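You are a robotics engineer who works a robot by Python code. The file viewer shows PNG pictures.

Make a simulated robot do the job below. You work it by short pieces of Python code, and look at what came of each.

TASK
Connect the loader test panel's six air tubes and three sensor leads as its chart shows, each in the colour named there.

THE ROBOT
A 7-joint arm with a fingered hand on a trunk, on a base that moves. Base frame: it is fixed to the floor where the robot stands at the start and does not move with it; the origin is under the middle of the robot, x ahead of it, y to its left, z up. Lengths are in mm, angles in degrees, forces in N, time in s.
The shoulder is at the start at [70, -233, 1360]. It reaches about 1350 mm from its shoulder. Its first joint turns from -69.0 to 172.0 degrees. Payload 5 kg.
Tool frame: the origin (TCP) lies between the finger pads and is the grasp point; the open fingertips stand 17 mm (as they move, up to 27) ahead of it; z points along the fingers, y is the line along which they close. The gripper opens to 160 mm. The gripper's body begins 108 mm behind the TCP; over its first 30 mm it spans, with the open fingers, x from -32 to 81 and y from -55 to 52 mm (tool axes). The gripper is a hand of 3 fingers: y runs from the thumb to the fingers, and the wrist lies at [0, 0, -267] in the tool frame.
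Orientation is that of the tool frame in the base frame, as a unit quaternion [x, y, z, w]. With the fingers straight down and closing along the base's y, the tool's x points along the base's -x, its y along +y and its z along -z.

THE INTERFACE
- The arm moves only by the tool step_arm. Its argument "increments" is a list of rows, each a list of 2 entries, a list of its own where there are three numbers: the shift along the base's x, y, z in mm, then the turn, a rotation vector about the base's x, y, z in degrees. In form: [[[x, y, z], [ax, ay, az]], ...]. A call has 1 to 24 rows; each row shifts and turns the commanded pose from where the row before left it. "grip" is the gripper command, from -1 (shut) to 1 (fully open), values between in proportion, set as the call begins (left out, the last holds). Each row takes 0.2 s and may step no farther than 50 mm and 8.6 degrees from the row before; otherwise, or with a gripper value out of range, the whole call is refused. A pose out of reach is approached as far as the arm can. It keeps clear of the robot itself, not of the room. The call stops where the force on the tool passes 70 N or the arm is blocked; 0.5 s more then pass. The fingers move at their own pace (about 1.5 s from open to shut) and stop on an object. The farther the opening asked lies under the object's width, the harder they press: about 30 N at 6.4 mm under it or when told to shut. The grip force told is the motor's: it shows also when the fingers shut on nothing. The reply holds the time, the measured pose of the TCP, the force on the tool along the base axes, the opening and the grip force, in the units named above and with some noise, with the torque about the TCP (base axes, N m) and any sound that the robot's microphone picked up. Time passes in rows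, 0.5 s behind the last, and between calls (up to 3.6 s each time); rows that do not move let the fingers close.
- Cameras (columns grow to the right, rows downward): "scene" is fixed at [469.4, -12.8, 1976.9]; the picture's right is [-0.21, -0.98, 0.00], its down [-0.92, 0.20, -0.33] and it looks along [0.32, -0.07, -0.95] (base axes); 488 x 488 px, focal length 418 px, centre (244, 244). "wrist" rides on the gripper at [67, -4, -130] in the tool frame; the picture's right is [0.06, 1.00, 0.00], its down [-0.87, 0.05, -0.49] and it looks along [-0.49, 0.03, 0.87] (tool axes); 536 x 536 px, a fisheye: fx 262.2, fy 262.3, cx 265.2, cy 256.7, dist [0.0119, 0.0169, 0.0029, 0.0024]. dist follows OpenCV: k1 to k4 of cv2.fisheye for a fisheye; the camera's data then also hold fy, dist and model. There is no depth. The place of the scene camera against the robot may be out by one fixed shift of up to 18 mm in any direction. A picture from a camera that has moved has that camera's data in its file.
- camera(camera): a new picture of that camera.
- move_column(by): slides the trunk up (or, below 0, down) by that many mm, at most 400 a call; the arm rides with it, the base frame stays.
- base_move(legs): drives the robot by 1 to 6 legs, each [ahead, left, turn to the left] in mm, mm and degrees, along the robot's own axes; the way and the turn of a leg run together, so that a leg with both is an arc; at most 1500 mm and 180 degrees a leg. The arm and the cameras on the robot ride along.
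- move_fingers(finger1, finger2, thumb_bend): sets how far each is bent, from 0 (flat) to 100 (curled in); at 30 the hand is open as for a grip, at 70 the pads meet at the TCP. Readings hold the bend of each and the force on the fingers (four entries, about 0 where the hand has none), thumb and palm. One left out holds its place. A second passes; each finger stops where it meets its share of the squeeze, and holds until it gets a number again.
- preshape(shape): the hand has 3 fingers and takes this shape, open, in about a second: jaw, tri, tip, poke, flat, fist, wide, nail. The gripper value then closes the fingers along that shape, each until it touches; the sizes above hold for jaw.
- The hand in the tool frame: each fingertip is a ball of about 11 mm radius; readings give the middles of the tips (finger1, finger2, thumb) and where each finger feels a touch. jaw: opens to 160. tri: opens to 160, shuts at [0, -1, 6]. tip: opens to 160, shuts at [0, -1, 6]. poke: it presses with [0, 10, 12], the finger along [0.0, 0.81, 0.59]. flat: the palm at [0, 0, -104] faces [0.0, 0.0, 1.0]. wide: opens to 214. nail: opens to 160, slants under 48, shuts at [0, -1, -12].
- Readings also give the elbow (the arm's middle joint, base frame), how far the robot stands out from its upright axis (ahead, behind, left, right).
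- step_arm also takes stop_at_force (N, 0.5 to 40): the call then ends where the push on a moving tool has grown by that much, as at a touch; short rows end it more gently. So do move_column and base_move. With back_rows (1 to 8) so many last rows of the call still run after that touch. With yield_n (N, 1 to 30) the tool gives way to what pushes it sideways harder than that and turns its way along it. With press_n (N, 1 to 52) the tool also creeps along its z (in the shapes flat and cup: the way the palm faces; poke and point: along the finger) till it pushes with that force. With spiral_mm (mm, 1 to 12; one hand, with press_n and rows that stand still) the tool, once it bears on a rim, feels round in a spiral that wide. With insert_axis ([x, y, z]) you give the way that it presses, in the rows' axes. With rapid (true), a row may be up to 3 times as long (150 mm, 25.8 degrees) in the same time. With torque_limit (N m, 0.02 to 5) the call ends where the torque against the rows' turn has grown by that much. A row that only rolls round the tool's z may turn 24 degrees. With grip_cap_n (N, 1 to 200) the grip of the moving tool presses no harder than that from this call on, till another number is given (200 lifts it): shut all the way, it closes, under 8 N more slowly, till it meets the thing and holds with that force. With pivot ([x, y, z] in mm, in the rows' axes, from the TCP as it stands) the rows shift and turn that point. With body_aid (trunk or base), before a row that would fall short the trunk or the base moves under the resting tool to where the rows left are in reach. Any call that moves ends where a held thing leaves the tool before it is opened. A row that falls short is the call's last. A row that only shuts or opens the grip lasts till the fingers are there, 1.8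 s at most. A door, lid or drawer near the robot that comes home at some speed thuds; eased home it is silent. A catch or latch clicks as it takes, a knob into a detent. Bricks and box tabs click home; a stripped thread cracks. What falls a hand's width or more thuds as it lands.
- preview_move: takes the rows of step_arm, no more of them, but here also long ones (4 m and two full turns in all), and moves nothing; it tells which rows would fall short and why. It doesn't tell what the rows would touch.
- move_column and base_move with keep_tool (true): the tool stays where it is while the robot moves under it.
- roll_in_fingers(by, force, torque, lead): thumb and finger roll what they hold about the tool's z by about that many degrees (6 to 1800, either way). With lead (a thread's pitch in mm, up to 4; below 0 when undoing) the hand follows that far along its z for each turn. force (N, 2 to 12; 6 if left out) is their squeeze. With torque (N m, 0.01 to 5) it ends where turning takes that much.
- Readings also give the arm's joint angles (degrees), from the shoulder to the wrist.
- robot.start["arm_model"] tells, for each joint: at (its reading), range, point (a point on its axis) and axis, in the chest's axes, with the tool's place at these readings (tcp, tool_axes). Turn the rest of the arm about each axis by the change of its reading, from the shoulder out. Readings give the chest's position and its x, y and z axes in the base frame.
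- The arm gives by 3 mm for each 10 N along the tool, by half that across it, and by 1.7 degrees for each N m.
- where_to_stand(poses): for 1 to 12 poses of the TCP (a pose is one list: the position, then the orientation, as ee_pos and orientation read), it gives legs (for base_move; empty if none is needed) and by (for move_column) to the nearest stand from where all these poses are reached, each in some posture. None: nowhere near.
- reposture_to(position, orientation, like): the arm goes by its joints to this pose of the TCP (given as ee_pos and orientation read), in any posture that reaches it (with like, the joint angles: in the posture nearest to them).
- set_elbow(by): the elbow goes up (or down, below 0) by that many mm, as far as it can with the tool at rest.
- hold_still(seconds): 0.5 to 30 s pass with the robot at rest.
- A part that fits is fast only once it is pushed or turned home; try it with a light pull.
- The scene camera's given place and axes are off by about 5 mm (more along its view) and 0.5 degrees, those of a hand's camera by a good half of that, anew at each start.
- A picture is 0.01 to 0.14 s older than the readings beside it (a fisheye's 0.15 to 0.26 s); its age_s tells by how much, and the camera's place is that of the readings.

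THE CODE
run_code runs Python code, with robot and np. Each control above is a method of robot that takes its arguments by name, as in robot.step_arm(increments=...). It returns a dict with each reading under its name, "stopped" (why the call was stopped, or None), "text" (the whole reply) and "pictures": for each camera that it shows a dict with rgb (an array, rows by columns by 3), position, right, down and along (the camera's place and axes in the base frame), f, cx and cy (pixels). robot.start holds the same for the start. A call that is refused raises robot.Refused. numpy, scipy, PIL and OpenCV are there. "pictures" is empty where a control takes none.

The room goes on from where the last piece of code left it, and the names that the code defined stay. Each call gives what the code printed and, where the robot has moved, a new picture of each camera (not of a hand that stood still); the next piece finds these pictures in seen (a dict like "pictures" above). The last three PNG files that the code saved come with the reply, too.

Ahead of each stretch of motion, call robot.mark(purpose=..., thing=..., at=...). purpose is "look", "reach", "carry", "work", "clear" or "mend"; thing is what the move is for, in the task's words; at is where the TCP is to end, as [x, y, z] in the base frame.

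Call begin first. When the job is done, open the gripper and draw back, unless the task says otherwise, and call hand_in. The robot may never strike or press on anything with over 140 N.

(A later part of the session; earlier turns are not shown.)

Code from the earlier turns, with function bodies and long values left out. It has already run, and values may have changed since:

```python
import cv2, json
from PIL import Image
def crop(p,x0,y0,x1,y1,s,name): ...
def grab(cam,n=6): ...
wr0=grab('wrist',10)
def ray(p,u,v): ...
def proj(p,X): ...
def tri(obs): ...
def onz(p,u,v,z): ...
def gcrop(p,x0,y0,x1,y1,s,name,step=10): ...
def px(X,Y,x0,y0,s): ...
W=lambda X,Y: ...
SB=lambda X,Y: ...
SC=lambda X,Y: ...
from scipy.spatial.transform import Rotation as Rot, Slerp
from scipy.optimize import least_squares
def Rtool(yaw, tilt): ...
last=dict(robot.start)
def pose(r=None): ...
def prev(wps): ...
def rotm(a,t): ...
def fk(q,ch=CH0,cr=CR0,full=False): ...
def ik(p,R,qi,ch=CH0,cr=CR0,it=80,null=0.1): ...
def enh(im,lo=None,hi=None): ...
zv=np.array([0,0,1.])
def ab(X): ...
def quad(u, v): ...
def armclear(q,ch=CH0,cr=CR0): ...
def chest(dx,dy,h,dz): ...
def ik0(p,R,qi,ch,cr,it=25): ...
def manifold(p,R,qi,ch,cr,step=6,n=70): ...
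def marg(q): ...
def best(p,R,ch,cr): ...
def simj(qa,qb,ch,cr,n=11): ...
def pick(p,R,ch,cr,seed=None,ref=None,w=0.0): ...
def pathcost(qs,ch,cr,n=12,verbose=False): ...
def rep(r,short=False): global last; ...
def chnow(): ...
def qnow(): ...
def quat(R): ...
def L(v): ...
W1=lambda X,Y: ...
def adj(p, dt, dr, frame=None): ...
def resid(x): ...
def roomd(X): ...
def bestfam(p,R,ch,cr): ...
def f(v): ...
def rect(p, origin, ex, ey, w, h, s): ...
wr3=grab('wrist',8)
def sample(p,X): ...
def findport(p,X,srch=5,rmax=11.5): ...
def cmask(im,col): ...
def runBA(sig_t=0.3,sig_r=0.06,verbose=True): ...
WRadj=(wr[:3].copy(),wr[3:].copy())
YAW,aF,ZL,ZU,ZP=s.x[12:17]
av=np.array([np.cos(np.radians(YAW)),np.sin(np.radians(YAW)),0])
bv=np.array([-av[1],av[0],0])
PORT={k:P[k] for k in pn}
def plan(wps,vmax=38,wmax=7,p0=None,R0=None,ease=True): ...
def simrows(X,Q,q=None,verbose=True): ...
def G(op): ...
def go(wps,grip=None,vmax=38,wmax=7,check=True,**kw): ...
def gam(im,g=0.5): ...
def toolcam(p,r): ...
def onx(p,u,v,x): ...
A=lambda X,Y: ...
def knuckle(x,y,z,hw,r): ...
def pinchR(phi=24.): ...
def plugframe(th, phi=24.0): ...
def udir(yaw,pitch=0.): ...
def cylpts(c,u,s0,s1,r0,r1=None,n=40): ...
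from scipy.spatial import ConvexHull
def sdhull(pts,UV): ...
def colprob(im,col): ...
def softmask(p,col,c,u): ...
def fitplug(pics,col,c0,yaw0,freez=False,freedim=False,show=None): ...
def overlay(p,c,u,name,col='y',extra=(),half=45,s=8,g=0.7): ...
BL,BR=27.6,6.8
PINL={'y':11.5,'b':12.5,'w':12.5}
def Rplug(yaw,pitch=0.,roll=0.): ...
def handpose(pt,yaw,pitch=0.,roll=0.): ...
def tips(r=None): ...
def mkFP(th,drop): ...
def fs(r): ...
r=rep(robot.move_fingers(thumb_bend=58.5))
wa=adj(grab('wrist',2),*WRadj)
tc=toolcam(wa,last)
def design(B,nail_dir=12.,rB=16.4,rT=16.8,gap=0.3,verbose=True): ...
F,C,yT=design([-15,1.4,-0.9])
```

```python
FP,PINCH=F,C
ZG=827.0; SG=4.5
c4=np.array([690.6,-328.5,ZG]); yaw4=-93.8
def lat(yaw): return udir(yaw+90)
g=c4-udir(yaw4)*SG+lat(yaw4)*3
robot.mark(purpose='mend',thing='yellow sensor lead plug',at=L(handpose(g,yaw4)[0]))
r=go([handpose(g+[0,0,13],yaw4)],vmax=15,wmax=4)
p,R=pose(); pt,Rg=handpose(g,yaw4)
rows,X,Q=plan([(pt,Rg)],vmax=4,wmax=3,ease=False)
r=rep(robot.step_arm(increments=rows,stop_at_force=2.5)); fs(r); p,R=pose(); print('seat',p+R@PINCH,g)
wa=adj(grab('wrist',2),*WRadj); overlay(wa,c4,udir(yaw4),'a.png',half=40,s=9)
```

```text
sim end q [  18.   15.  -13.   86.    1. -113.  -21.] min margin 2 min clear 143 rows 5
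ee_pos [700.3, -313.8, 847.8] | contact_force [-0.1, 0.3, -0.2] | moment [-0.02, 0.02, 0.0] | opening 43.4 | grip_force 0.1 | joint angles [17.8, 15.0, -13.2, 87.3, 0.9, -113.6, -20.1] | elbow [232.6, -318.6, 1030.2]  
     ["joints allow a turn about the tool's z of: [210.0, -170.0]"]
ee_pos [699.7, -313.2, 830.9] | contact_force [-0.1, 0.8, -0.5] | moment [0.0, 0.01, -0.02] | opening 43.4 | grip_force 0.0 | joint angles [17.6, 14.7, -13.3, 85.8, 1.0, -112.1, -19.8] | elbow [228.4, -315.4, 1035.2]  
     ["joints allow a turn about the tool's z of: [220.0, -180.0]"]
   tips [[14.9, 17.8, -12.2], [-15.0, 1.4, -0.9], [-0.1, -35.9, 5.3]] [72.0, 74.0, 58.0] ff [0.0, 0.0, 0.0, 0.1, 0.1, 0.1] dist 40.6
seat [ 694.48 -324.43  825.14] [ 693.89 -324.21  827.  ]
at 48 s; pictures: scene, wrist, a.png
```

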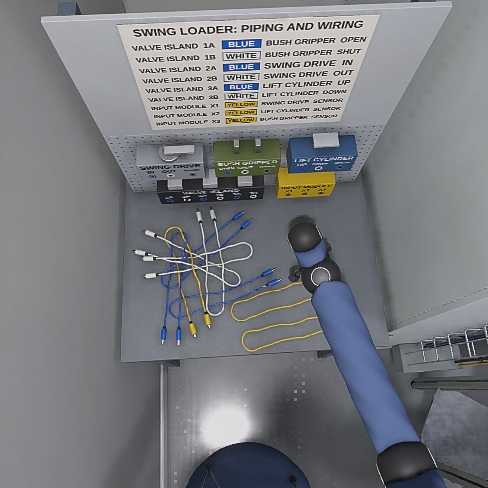

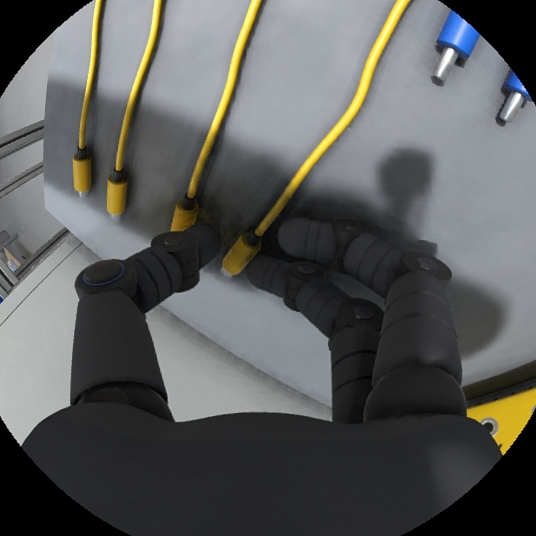

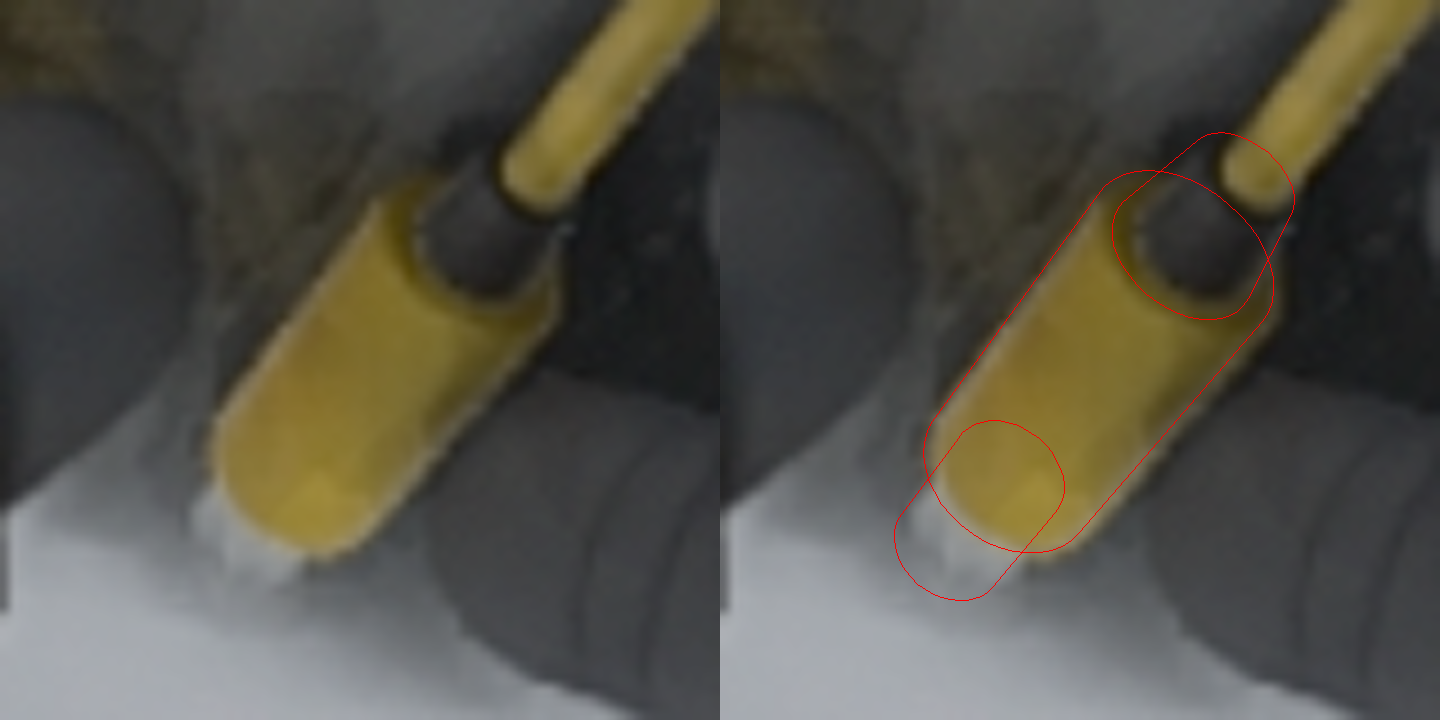

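```python
r=rep(robot.move_fingers(thumb_bend=68.5)); fs(r); p,R=pose(); print('seat',p+R@PINCH); print(tips())
wa=adj(grab('wrist',2),*WRadj); overlay(wa,p+R@(PINCH+FP[:,0]*SG),R@FP[:,0],'a.png',half=40,s=9)
```

```text
ee_pos [698.4, -312.8, 833.8] | contact_force [0.0, -2.4, 8.4] | moment [-0.06, 0.01, 0.03] | opening 24.9 | grip_force 16.8 | joint angles [17.8, 14.8, -13.3, 85.8, 1.0, -112.4, -19.8] | elbow [232.7, -321.0, 1033.1]  
     ['mean force: [-1.61, -0.77, 5.7]', 'touch: [-, [-10.1, 2.1, 7.0], [-4.0, -6.9, 7.9]]']
   tips [[14.6, 18.0, -10.5], [-14.5, 8.1, 3.3], [-0.5, -15.2, 4.5]] [71.0, 72.0, 68.0] ff [0.0, 15.7, 0.0, 0.1, 17.6, 0.0] dist 27.2
seat [ 693.17 -324.05  828.08]
[[ 709.27 -289.84  835.32]
 [ 711.54 -323.25  831.58]
 [ 684.57 -320.56  834.02]]
at 50 s; pictures: scene, wrist, a.png
```

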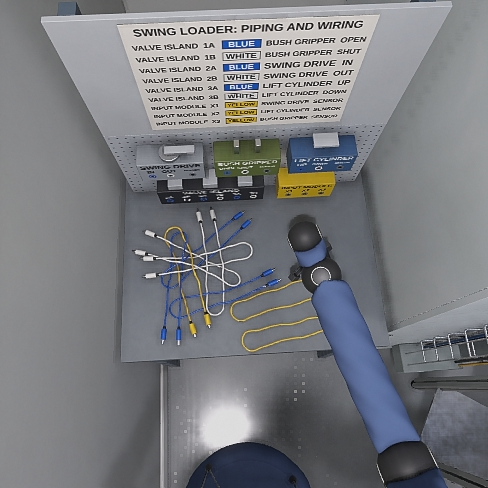

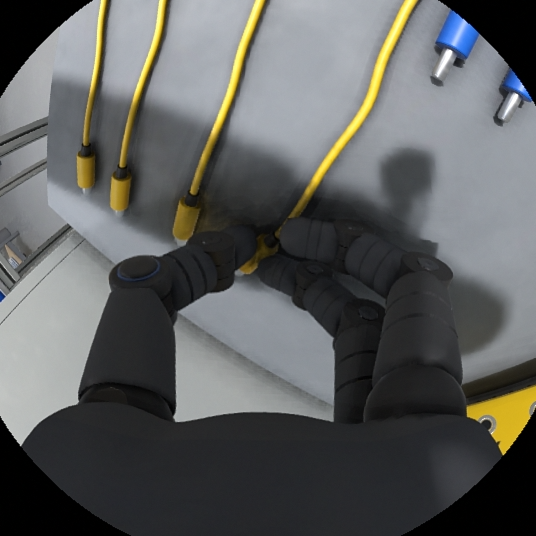

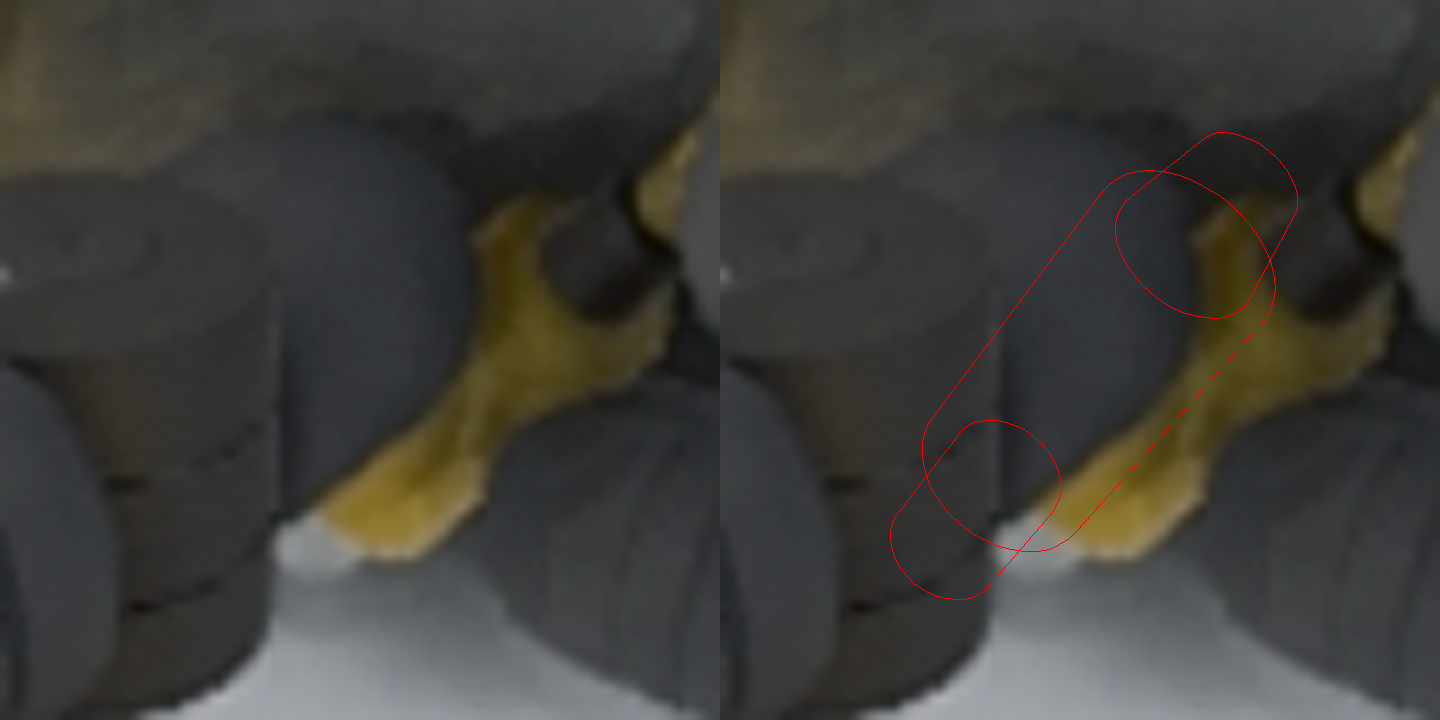

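```python
robot.mark(purpose='carry',thing='yellow sensor lead plug',at=L(PORT['X3']-av*20))
r=rep(robot.step_arm(increments=[[[0,0,4],[0,0,0]],[[1,0,8],[0,0,1]],[[3,0,10],[0,0,3]],[[5,0,10],[0,0,4]]])); fs(r); print(tips())
wa=adj(grab('wrist',4),*WRadj)
gcrop(gam(wa['rgb'],0.6),220,200,320,300,10,'a.png',10)
```

```text
ee_pos [708.4, -313.4, 864.4] | contact_force [-0.7, -0.2, 0.6] | moment [-0.02, 0.0, -0.01] | opening 20.6 | grip_force 13.3 | joint angles [17.8, 14.9, -12.4, 89.3, -2.3, -113.2, -25.3] | elbow [230.5, -319.0, 1034.5]  
     ['touch: [-, [-9.0, 2.6, 10.9], [-2.8, -5.6, 7.3]]', "joints allow a turn about the tool's z of: [220.0, -170.0]"]
   tips [[15.0, 18.0, -12.1], [-14.4, 7.1, 1.6], [-0.1, -12.0, 0.3]] [71.0, 72.0, 77.0] ff [0.0, 14.0, 0.0, 0.0, 11.9, 0.0] dist 23.9
[[ 715.89 -288.31  867.57]
 [ 722.2  -321.75  863.96]
 [ 698.65 -319.69  867.48]]
at 51 s; pictures: scene, wrist, a.png
```

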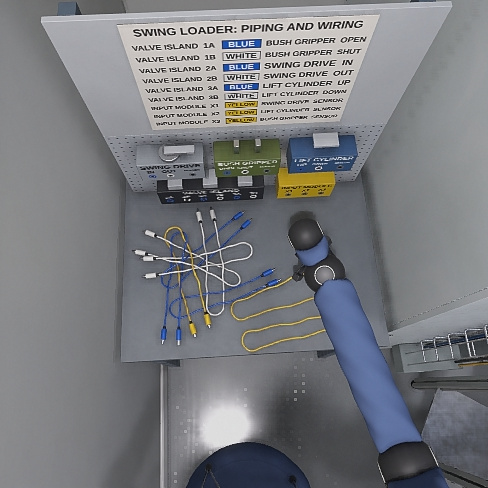

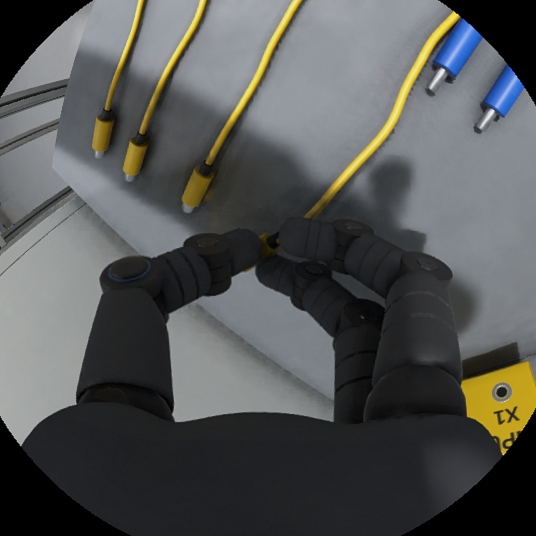

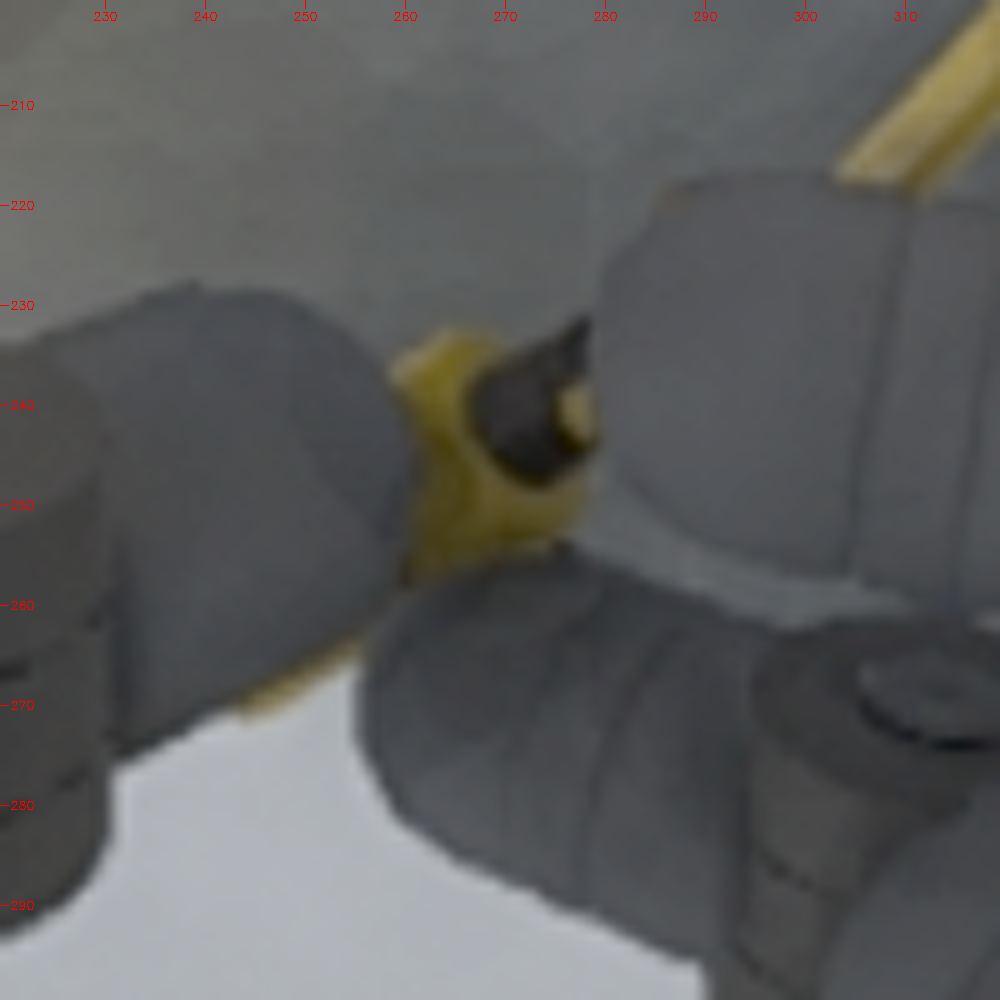

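```python
r=rep(robot.hold_still(seconds=1)); fs(r)
wb=adj(grab('wrist',6),*WRadj); tc=toolcam(wb,last)
gcrop(gam(wb['rgb'],0.6),220,200,320,300,10,'a.png',10)
```

```text
ee_pos [708.3, -313.6, 864.0] | contact_force [-0.3, 1.2, 0.3] | moment [0.02, 0.01, -0.02] | opening 20.6 | grip_force 12.7 | joint angles [17.8, 14.9, -12.5, 89.3, -2.3, -113.2, -25.2] | elbow [230.5, -319.0, 1034.5]  
     ['mean force: [0.28, 0.17, -0.25]', 'touch: [-, [-8.7, 2.4, 10.8], [-2.7, -6.0, 6.0]]']
   tips [[15.0, 18.0, -12.1], [-14.4, 7.1, 1.6], [-0.1, -12.0, 0.3]] [71.0, 72.0, 77.0] ff [0.0, 13.9, 0.0, 0.1, 11.9, 0.1] dist 23.9
at 52 s; pictures: scene, wrist, a.png
```

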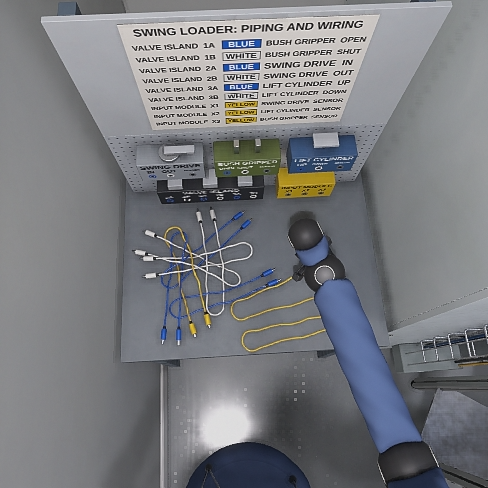

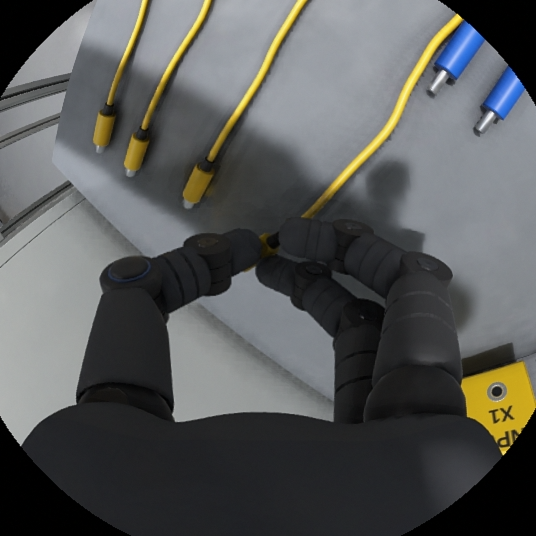

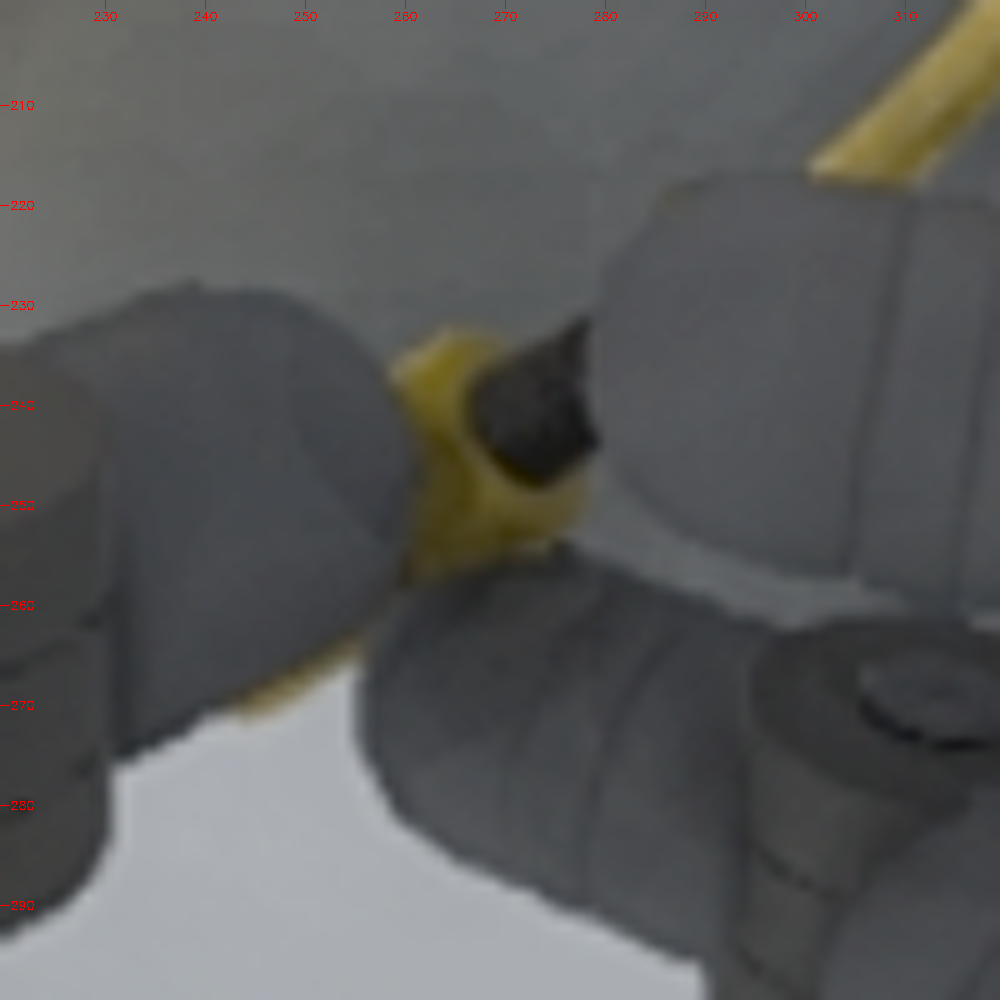

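```python
BOOT=(7.0,4.6,3.5)
def capsule2d(tc,a,b,r,UV):
    rng_=np.random.default_rng(1); S=rng_.normal(size=(400,3)); S/=np.linalg.norm(S,axis=1)[:,None]
    return sdhull(proj(tc,np.r_[a+S*r,b+S*r]),UV)
def fingermask(tc,r,UV):
    f1,f2,th=[np.array(t) for t in r['fingertips']]
    return np.minimum.reduce([capsule2d(tc,th,np.array([0,th[1]-17,-22.]),11.3,UV),capsule2d(tc,np.array([-4,th[1]-15,-22.]),np.array([4,th[1]-15,-22.]),13,UV),
        capsule2d(tc,f2,f2+[0,22,-18],9.4,UV),capsule2d(tc,f1,f1+[0,24,-13],10.2,UV)])
def ufrom(a,b):  # plug axis in tool axes from yaw phi and tilt
    a,b=np.radians(a),np.radians(b); return np.array([-np.cos(a)*np.cos(b),-np.sin(a)*np.cos(b),np.sin(b)])
def linedist(P,c,u): return np.linalg.norm(np.cross(P-c,u))
def inhand(pic,r,col,x0=None,show='a.png',verbose=True,prior=None):
    tc=toolcam(pic,r); f1,f2,th=[np.array(t) for t in r['fingertips']]
    if x0 is None:
        phi=np.degrees(np.arctan2(th[0]-f2[0],f2[1]-th[1]))+3; u=ufrom(phi,17); x0=np.r_[(f2+th)/2+[2,1.5,8]+u*4.5,phi,17]
    x=np.array(x0,float)
    uv=proj(tc,x[:3]).astype(int); U_,V_=np.meshgrid(np.arange(uv[0]-40,uv[0]+41),np.arange(uv[1]-40,uv[1]+41)); UV=np.c_[U_.ravel(),V_.ravel()].astype(float)
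    im=pic['rgb'].astype(float)
    v=colprob(im,col); lum=im.mean(-1)
    if col=='w':
        sub=v[V_,U_]; m=np.clip((sub-WTH[0])/(WTH[1]-WTH[0]),0,1).ravel()
    else:
        ch_=(v/(lum+12))[V_,U_]; top=np.percentile(ch_,99); m=np.clip((ch_/top-0.2)/0.5,0,1).ravel()
    fm=fingermask(tc,r,UV)
    for it,soft in enumerate((4,2.5,1.8)):
        u=ufrom(*x[3:5]); c=x[:3]
        w=(sdhull(proj(tc,cylpts(c,u,-BL/2,BL/2,BR)),UV)<(9,5,4)[it])&((fm>1.5)|(m>0.85))
        w&=sdhull(proj(tc,cylpts(c,u,-BL/2-30,-BL/2-BOOT[0],3.5,2.8)),UV)>1.5
        if col=='w': w&=sdhull(proj(tc,cylpts(c,u,BL/2,BL/2+13,3.2)),UV)>0.5
        P_,M_=UV[w],m[w]
        def res(x):
            u=ufrom(*x[3:5]); c=x[:3]
            a=np.clip(0.5-sdhull(proj(tc,cylpts(c,u,-BL/2,BL/2,BR)),P_)/soft,0,1)*np.clip(0.5+sdhull(proj(tc,cylpts(c,u,-BL/2-BOOT[0],-BL/2,BOOT[2],BOOT[1])),P_)/soft,0,1)
            e=[(linedist(th,c,u)-15.6)/1.0,(linedist(f2,c,u)-14.8)/1.0,(x[3]-x0[3])/25,(x[4]-x0[4])/15]
            return np.r_[(a-M_)/0.5,e]
        st=np.array([.05,.05,.05,.2,.2])
        s=least_squares(res,x,jac=lambda x:np.array([(res(x+d)-res(x-d))/(2*h) for d,h in zip(np.diag(st),st)]).T,x_scale=st,max_nfev=30); x=s.x
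    u=ufrom(*x[3:5]); c=x[:3]; cov=np.linalg.inv(s.jac.T@s.jac)
    if verbose: print('inhand c',c,'phi,tilt',x[3:5],'sd',np.sqrt(np.diag(cov)),'dT %.1f d2 %.1f'%(linedist(th,c,u),linedist(f2,c,u)),'s_T %.1f s_2 %.1f'%((th-c)@u-BL/2,(f2-c)@u-BL/2),'tip',c+u*(BL/2+PINL[col]),'cost %.1f'%s.cost)
    if show: overlay(tc,c,u,show,col,half=36,s=10,g=0.6)
    return c,u,x
def overlay(p,c,u,name,col='y',extra=(),half=45,s=8,g=0.7):
    uv=proj(p,c); x0=int(np.clip(uv[0]-half,0,p['rgb'].shape[1]-2*half)); y0=int(np.clip(uv[1]-half,0,p['rgb'].shape[0]-2*half))
    im=cv2.resize(gam(p['rgb'],g)[y0:y0+2*half,x0:x0+2*half],None,fx=s,fy=s,interpolation=cv2.INTER_CUBIC); raw=im.copy()
    T=lambda q:np.round((q-[x0,y0]+.5)*s-.5).astype(np.int32)
    pr=4. if col=='y' else 3.
    for a,b,r0,r1 in [(-BL/2,BL/2,BR,BR),(BL/2,BL/2+PINL[col]-1.5,pr,pr*0.85),(-BL/2-BOOT[0],-BL/2,BOOT[2],BOOT[1]),(-BL/2,-BL/2+.01,BR,BR)]:
        q=proj(p,cylpts(c,u,a,b,r0,r1)); cv2.polylines(im,[T(q[ConvexHull(q).vertices])],True,(255,0,0),1)
    for E in extra: cv2.polylines(im,[T(proj(p,E))],True,(0,255,0),1)
    Image.fromarray(np.hstack([raw,im])).save(name)
c,u,x=inhand(wb,last,'y')
p,R=pose(); print('world dir',R@u,'centre',p+R@c)
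```

```text
inhand c [-7.88 -5.38 11.88] phi,tilt [51.51  4.71] sd [0.44 0.19 0.84 1.02 1.4 ] dT 15.4 d2 16.2 s_T -14.4 s_2 -20.3 tip [-23.57 -25.11  13.95] cost 35.7
world dir [-0.29 -0.92  0.27] centre [ 707.03 -326.53  856.05]
at 52 s; pictures: a.png
```

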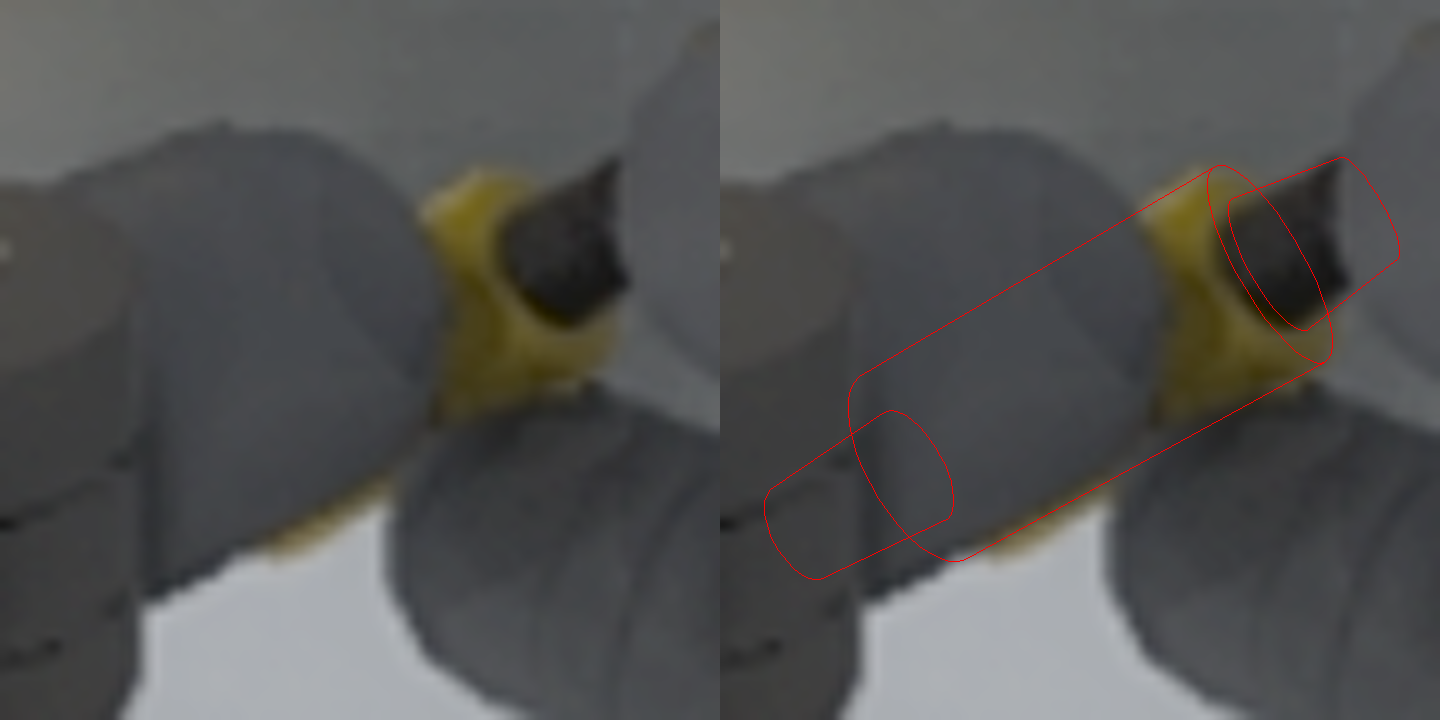

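```python
def curvedist(q,pts,closed=True):
    a=q; b=np.roll(q,-1,0); d=b-a; out=[]
    for P_ in pts:
        t=np.clip(((P_-a)*d).sum(1)/np.maximum((d*d).sum(1),1e-9),0,1); out.append(np.linalg.norm(a+d*t[:,None]-P_,axis=1).min())
    return np.array(out)
def manfit(pic,r,feat,x0,col='y',show='a.png',org=(220,200,10)):
    tc=toolcam(pic,r); f1,f2,th=[np.array(t) for t in r['fingertips']]
    Fq={k:np.array([px(a,b,*org) for a,b in v]) for k,v in feat.items()}
    def res(x):
        u=ufrom(*x[3:5]); c=x[:3]; out=[]
        for k,P_ in Fq.items():
            if k=='sil': out.append(sdhull(proj(tc,cylpts(c,u,-BL/2,BL/2,BR,n=60)),P_))
            else:
                s_,rr={'boot':(-BL/2,x[5]),'back':(-BL/2,BR),'front':(BL/2,BR)}[k]
                out.append(sdhull(proj(tc,cylpts(c,u,s_,s_+.01,rr,n=60)),P_))
        return np.r_[np.concatenate(out)/0.4,(linedist(th,c,u)-15.6)/1.0,(linedist(f2,c,u)-14.8)/1.0,(x[5]-BOOT[1])/0.3]
    s=least_squares(res,np.r_[x0,BOOT[1]],diff_step=1e-3); x=s.x; u=ufrom(*x[3:5]); c=x[:3]; cov=np.linalg.inv(s.jac.T@s.jac)
    print('c',c,'phi,tilt',x[3:6],'sd',np.sqrt(np.diag(cov)),'dT %.1f d2 %.1f'%(linedist(th,c,u),linedist(f2,c,u)),'s_T %.1f s_2 %.1f'%((th-c)@u-BL/2,(f2-c)@u-BL/2),'tip',c+u*(BL/2+PINL[col]),'cost %.1f'%s.cost)
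    overlay(tc,c,u,show,col,half=36,s=10,g=0.6)
    return c,u,x
feat={'boot':[(467,410),(472,385),(480,452),(505,475),(540,488),(570,478)],'back':[(455,331),(490,335),(587,510),(580,535)],'sil':[(390,370),(420,350),(560,548),(355,657),(300,692)],'front':[(240,714),(255,718)]}
c,u,x=manfit(wb,last,feat,[-8,-5,11,42,18])
print('world dir',R@u,'centre',p+R@c)
```

```text
c [-7.26 -4.01 10.6 ] phi,tilt [43.09 17.9   4.23] sd [0.51 0.24 0.92 1.04 1.41 0.16] dT 14.6 d2 15.2 s_T -16.7 s_2 -18.8 tip [-24.84 -20.45  18.38] cost 11.6
world dir [-0.17 -0.98  0.04] centre [ 707.94 -324.92  856.73]
at 52 s; pictures: a.png
```

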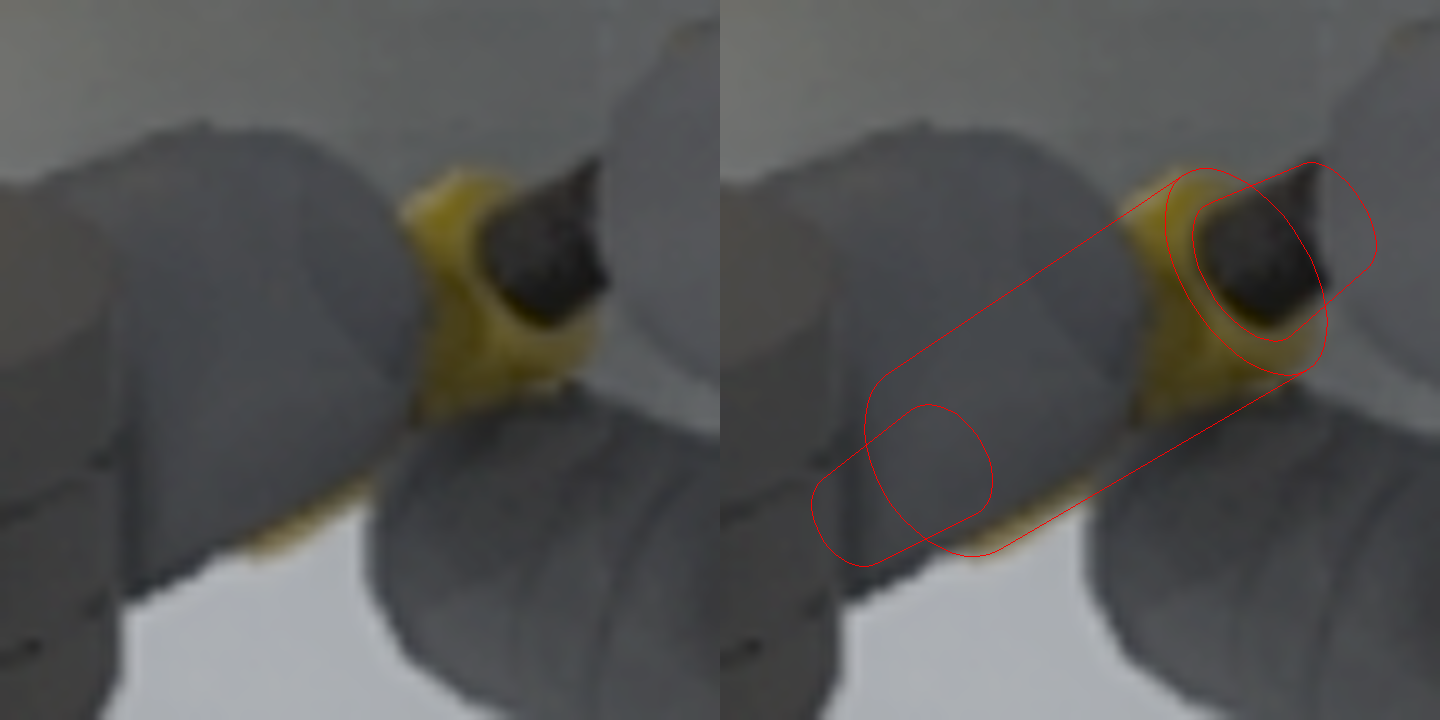

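```python
def camR(p):
    B=np.array([p['right'],p['down'],p['along']]).T; U,_,Vt=np.linalg.svd(B); return U@Vt
ms=[(wr0,robot.start),(robot.camera(camera='wrist')['pictures']['wrist'],last)]
for p_,r_ in ms:
    P_,R_=pose(r_); print(R_.T@(p_['position']-P_),Rot.from_matrix(R_.T@camR(p_)).as_rotvec(degrees=True))
CT=np.mean([pose(r_)[1].T@(p_['position']-pose(r_)[0]) for p_,r_ in ms],0)
CRm=Rot.from_matrix([pose(r_)[1].T@camR(p_) for p_,r_ in ms]).mean().as_matrix()
def snap(n=4):
    """averaged wrist picture (mount corrected); also refreshes the TCP pose from its camera data"""
    global last
    p_=grab('wrist',n); R_=camR(p_)@CRm.T; P_=p_['position']-R_@CT
    last=dict(last); last['ee_pos']=P_.tolist(); last['orientation']=quat(R_)
    return adj(p_,*WRadj)
def heldframe(u,up=(-0.22,-0.28,-0.93)):
    up=np.array(up,float); up-=u*(up@u); up/=np.linalg.norm(up); return np.array([u,np.cross(up,u),up]).T
def tippose(H,pt,yaw,pitch=0.,roll=0.):
    R=Rplug(yaw,pitch,roll)@H['F'].T; return np.asarray(pt,float)-R@H['tip'],R
def mkH(c,u,col): return dict(c=c,u=u,F=heldframe(u),tip=c+u*(BL/2+PINL[col]),col=col)
H=mkH(c,u,'y')
p,R=pose(); t0=p+R@H['tip']; print(t0)
tgt=PORT['X3']-av*25
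robot.mark(purpose='carry',thing='yellow sensor lead plug to INPUT MODULE X3',at=L(tippose(H,PORT['X3']+av*11,YAW)[0]))
r=go([tippose(H,[800,-352,880],-50),tippose(H,tgt,YAW)],vmax=25,wmax=6.5); fs(r)
wa=snap(); p,R=pose(); print('tip',p+R@H['tip'],tgt)
for k in ('X3','X2','X1','3B'):
    uv,d,cst=findport(wa,PORT[k],5); print(k,uv,d,round(cst,2))
gcrop(gam(wa['rgb'],0.7),170,190,370,330,7,'a.png',10)
```

```text
[  66.36   -4.01 -127.58] [-23.58 -22.35  84.47]
[  67.26   -4.71 -129.45] [-23.62 -22.13  84.31]
[ 703.63 -349.83  857.77]
sim end q [ 25.  11.   9.  77. -43. -85. -93.] min margin 2 min clear 62 rows 17
ee_pos [869.4, -350.8, 880.5] | contact_force [0.2, 0.3, 0.4] | moment [-0.02, -0.02, -0.02] | opening 20.5 | grip_force 14.3 | joint angles [25.1, 10.2, 9.0, 78.6, -45.1, -85.3, -91.2] | elbow [297.4, -291.9, 1055.4]  
     ['touch: [-, [-8.4, 2.9, 10.7], [-3.8, -7.8, 7.6]]', "joints allow a turn about the tool's z of: [310.0, -150.0]"]
   tips [[15.0, 18.0, -12.1], [-14.8, 7.2, 2.9], [-0.1, -12.0, 0.3]] [71.0, 72.0, 77.0] ff [0.0, 15.3, 0.1, 0.0, 12.8, 0.0] dist 24.3
tip [ 905.65 -353.5   875.37] [ 906.92 -355.49  873.91]
X3 [204.6  281.35] [-1.14  3.38] 0.65
X2 [252.48 318.68] [1.08 0.62] 0.02
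X1 [289.71 349.  ] [0.84 0.7 ] 0.02
3B [345.01 396.  ] [-2.54  6.14] 0.51
at 56 s; pictures: scene, wrist, a.png
```

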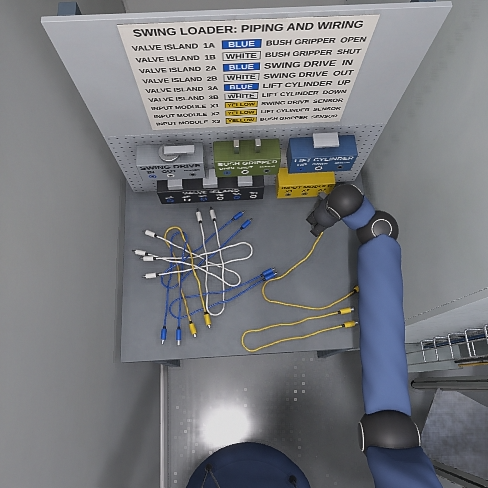

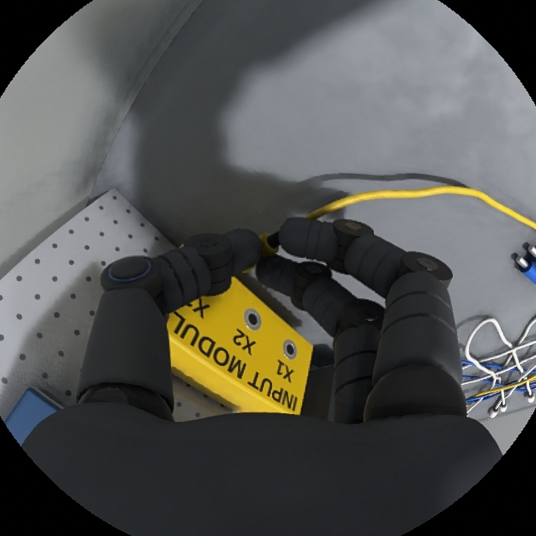

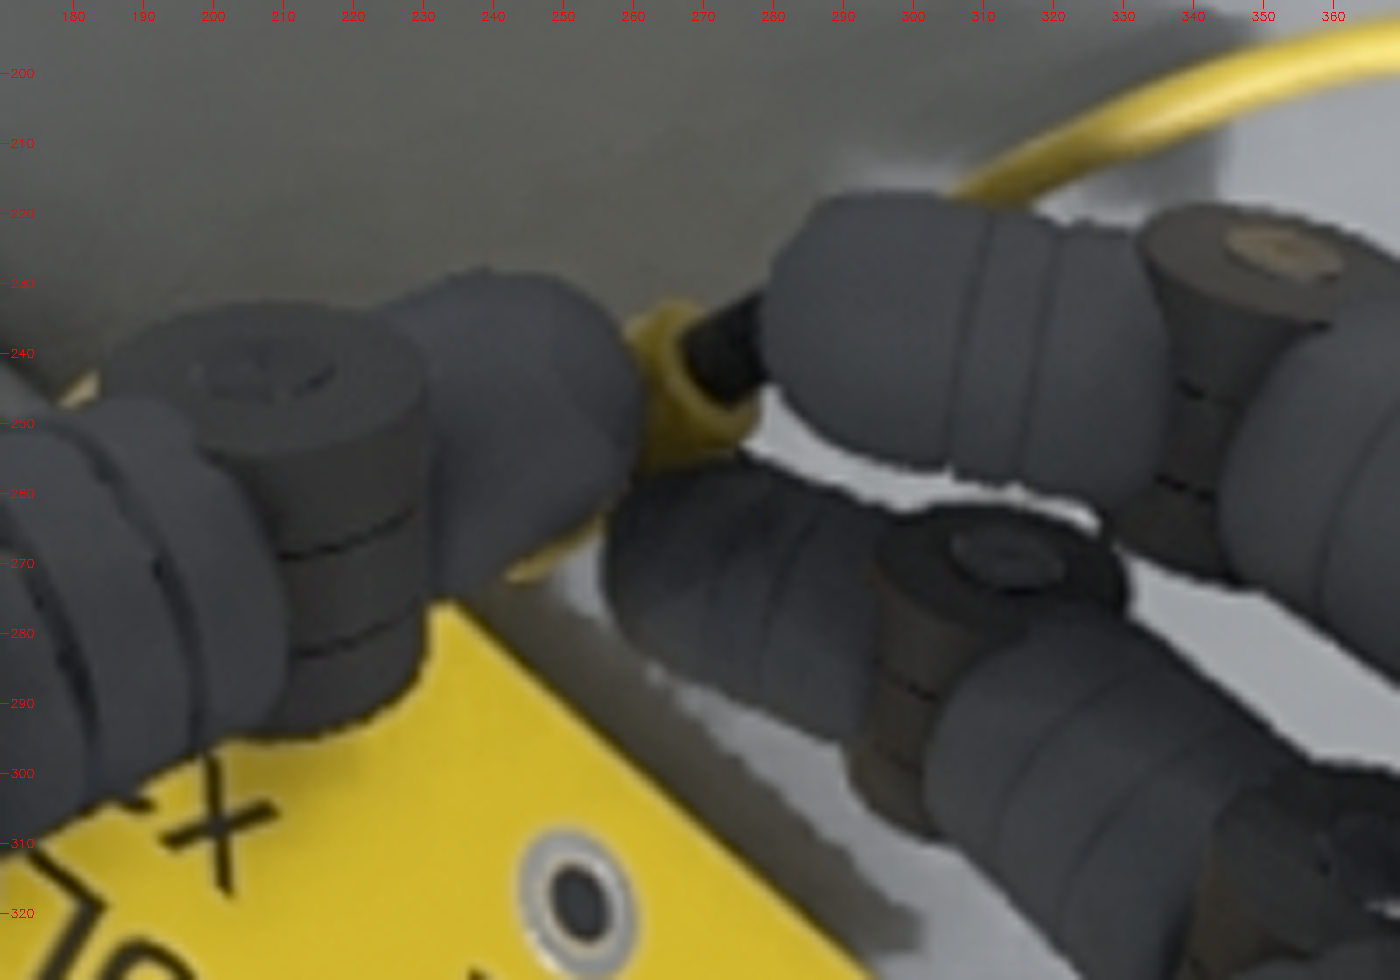

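```python
print(r['ee_pos'],last['ee_pos'])
for nm,p_ in [('reply',r['pictures'].get('wrist')),('seen',seen['wrist'])]:
    if p_ is None: continue
    P_,R_=pose(r); print(nm,R_.T@(p_['position']-P_),Rot.from_matrix(R_.T@camR(p_)).as_rotvec(degrees=True),p_['position'])
for i in range(3):
    p_=robot.camera(camera='wrist')['pictures']['wrist']; print(p_['position'],p_['age_s'])
R_=Rot.from_quat([0.331,0.912,-0.081,0.228]).as_matrix(); print(R_.T@(wr3['position']-np.array([699.5,-269.4,948.5])))
wa=snap(6)
Image.fromarray(rect(wa,PORT['X2']+bv*70+zv*30,-bv,-zv,100,60,12)).save('a.png')
```

```text
[869.4, -350.8, 880.5] [869.5979414927479, -349.6935636647111, 883.0588868826253]
seen [  65.32   -4.29 -130.88] [-23.53 -22.15  84.48] [ 781.  -380.   993.4]
[ 781.  -379.9  993.4] 0.198
[ 781.  -379.9  993.4] 0.198
[ 781.  -379.9  993.4] 0.198
[  65.56   -5.05 -130.25]
at 56 s; pictures: a.png
```

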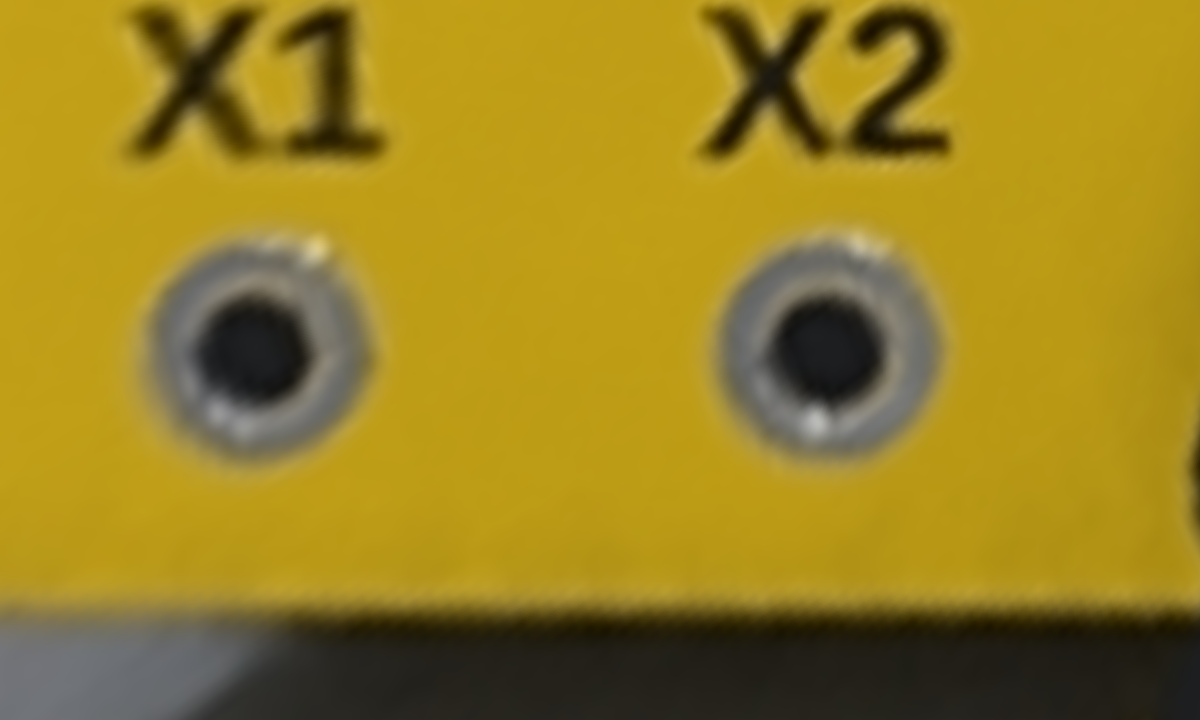

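```python
CT=np.array([66.6,-4.3,-129.8]); CRm=Rot.from_rotvec([-23.57,-22.2,84.43],degrees=True).as_matrix()
wa=snap(6)
c,u,x=manfit(wa,last,feat,[-7.3,-4,10.6,43,18],show='a.png')
H=mkH(c,u,'y')
ds=[findport(wa,PORT[k],4)[1] for k in ('X2','X1')]; d=ds[0]; print(ds)
port=PORT['X3']+bv*d[0]+zv*d[1]
def rel(port):
    p,R=pose(); t=p+R@H['tip']-port; uu=R@H['u']
    print('   tip rel. port: along %.1f left %.1f up %.1f | yaw %.1f pitch %.1f'%(t@av,t@bv,t[2],np.degrees(np.arctan2(uu@bv,uu@av)),np.degrees(np.arcsin(uu[2]))))
rel(port)
robot.mark(purpose='work',thing='yellow sensor lead plug into INPUT MODULE X3',at=L(tippose(H,port+av*11,YAW)[0]))
rows,X,Q=plan([tippose(H,port-av*5,YAW)],vmax=6,wmax=2,ease=False)
rows+=[[L(av*2.),[0,0,0]]]*10
r=rep(robot.step_arm(increments=rows,stop_at_force=4)); fs(r)
wa=snap(); rel(port)
gcrop(gam(wa['rgb'],0.7),170,190,370,330,7,'b.png',10)
```

```text
c [-7.9  -3.9  10.17] phi,tilt [43.34 17.72  4.25] sd [0.51 0.24 0.93 1.05 1.41 0.17] dT 14.6 d2 14.2 s_T -16.9 s_2 -18.5 tip [-25.42 -20.44  17.88] cost 11.6
[array([1.08, 0.78]), array([0.78, 0.7 ])]
   tip rel. port: along -25.9 left 1.0 up -0.1 | yaw -0.4 pitch 0.3
ee_pos [898.6, -357.9, 880.9] | contact_force [2.0, -1.4, 0.9] | moment [0.02, -0.03, -0.05] | opening 20.3 | grip_force 15.7 | joint angles [28.3, 12.0, 6.4, 73.4, -43.7, -82.7, -91.2] | elbow [321.1, -304.7, 1074.2] | STOP stopped in row 11: the force on the tool changed by as much as was asked; the commanded pose now lies on the row's line, as far along as the tool got
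     ['touch: [-, [-8.8, 3.1, 12.4], [-3.9, -7.5, 8.0]]', "joints allow a turn about the tool's z of: [360.0, -150.0]", "stopped in row 11: the force on the tool changed by as much as was asked; the commanded pose now lies on the row's line, as far along as the tool got"]
   tips [[15.0, 18.0, -12.1], [-14.8, 7.2, 2.9], [-0.1, -12.0, 0.3]] [71.0, 72.0, 76.0] ff [0.0, 16.0, 0.0, 0.1, 14.9, 0.0] dist 24.3
   tip rel. port: along 5.4 left -1.2 up -2.6 | yaw -0.1 pitch 0.3
at 59 s; pictures: scene, wrist, a.png, b.png
```

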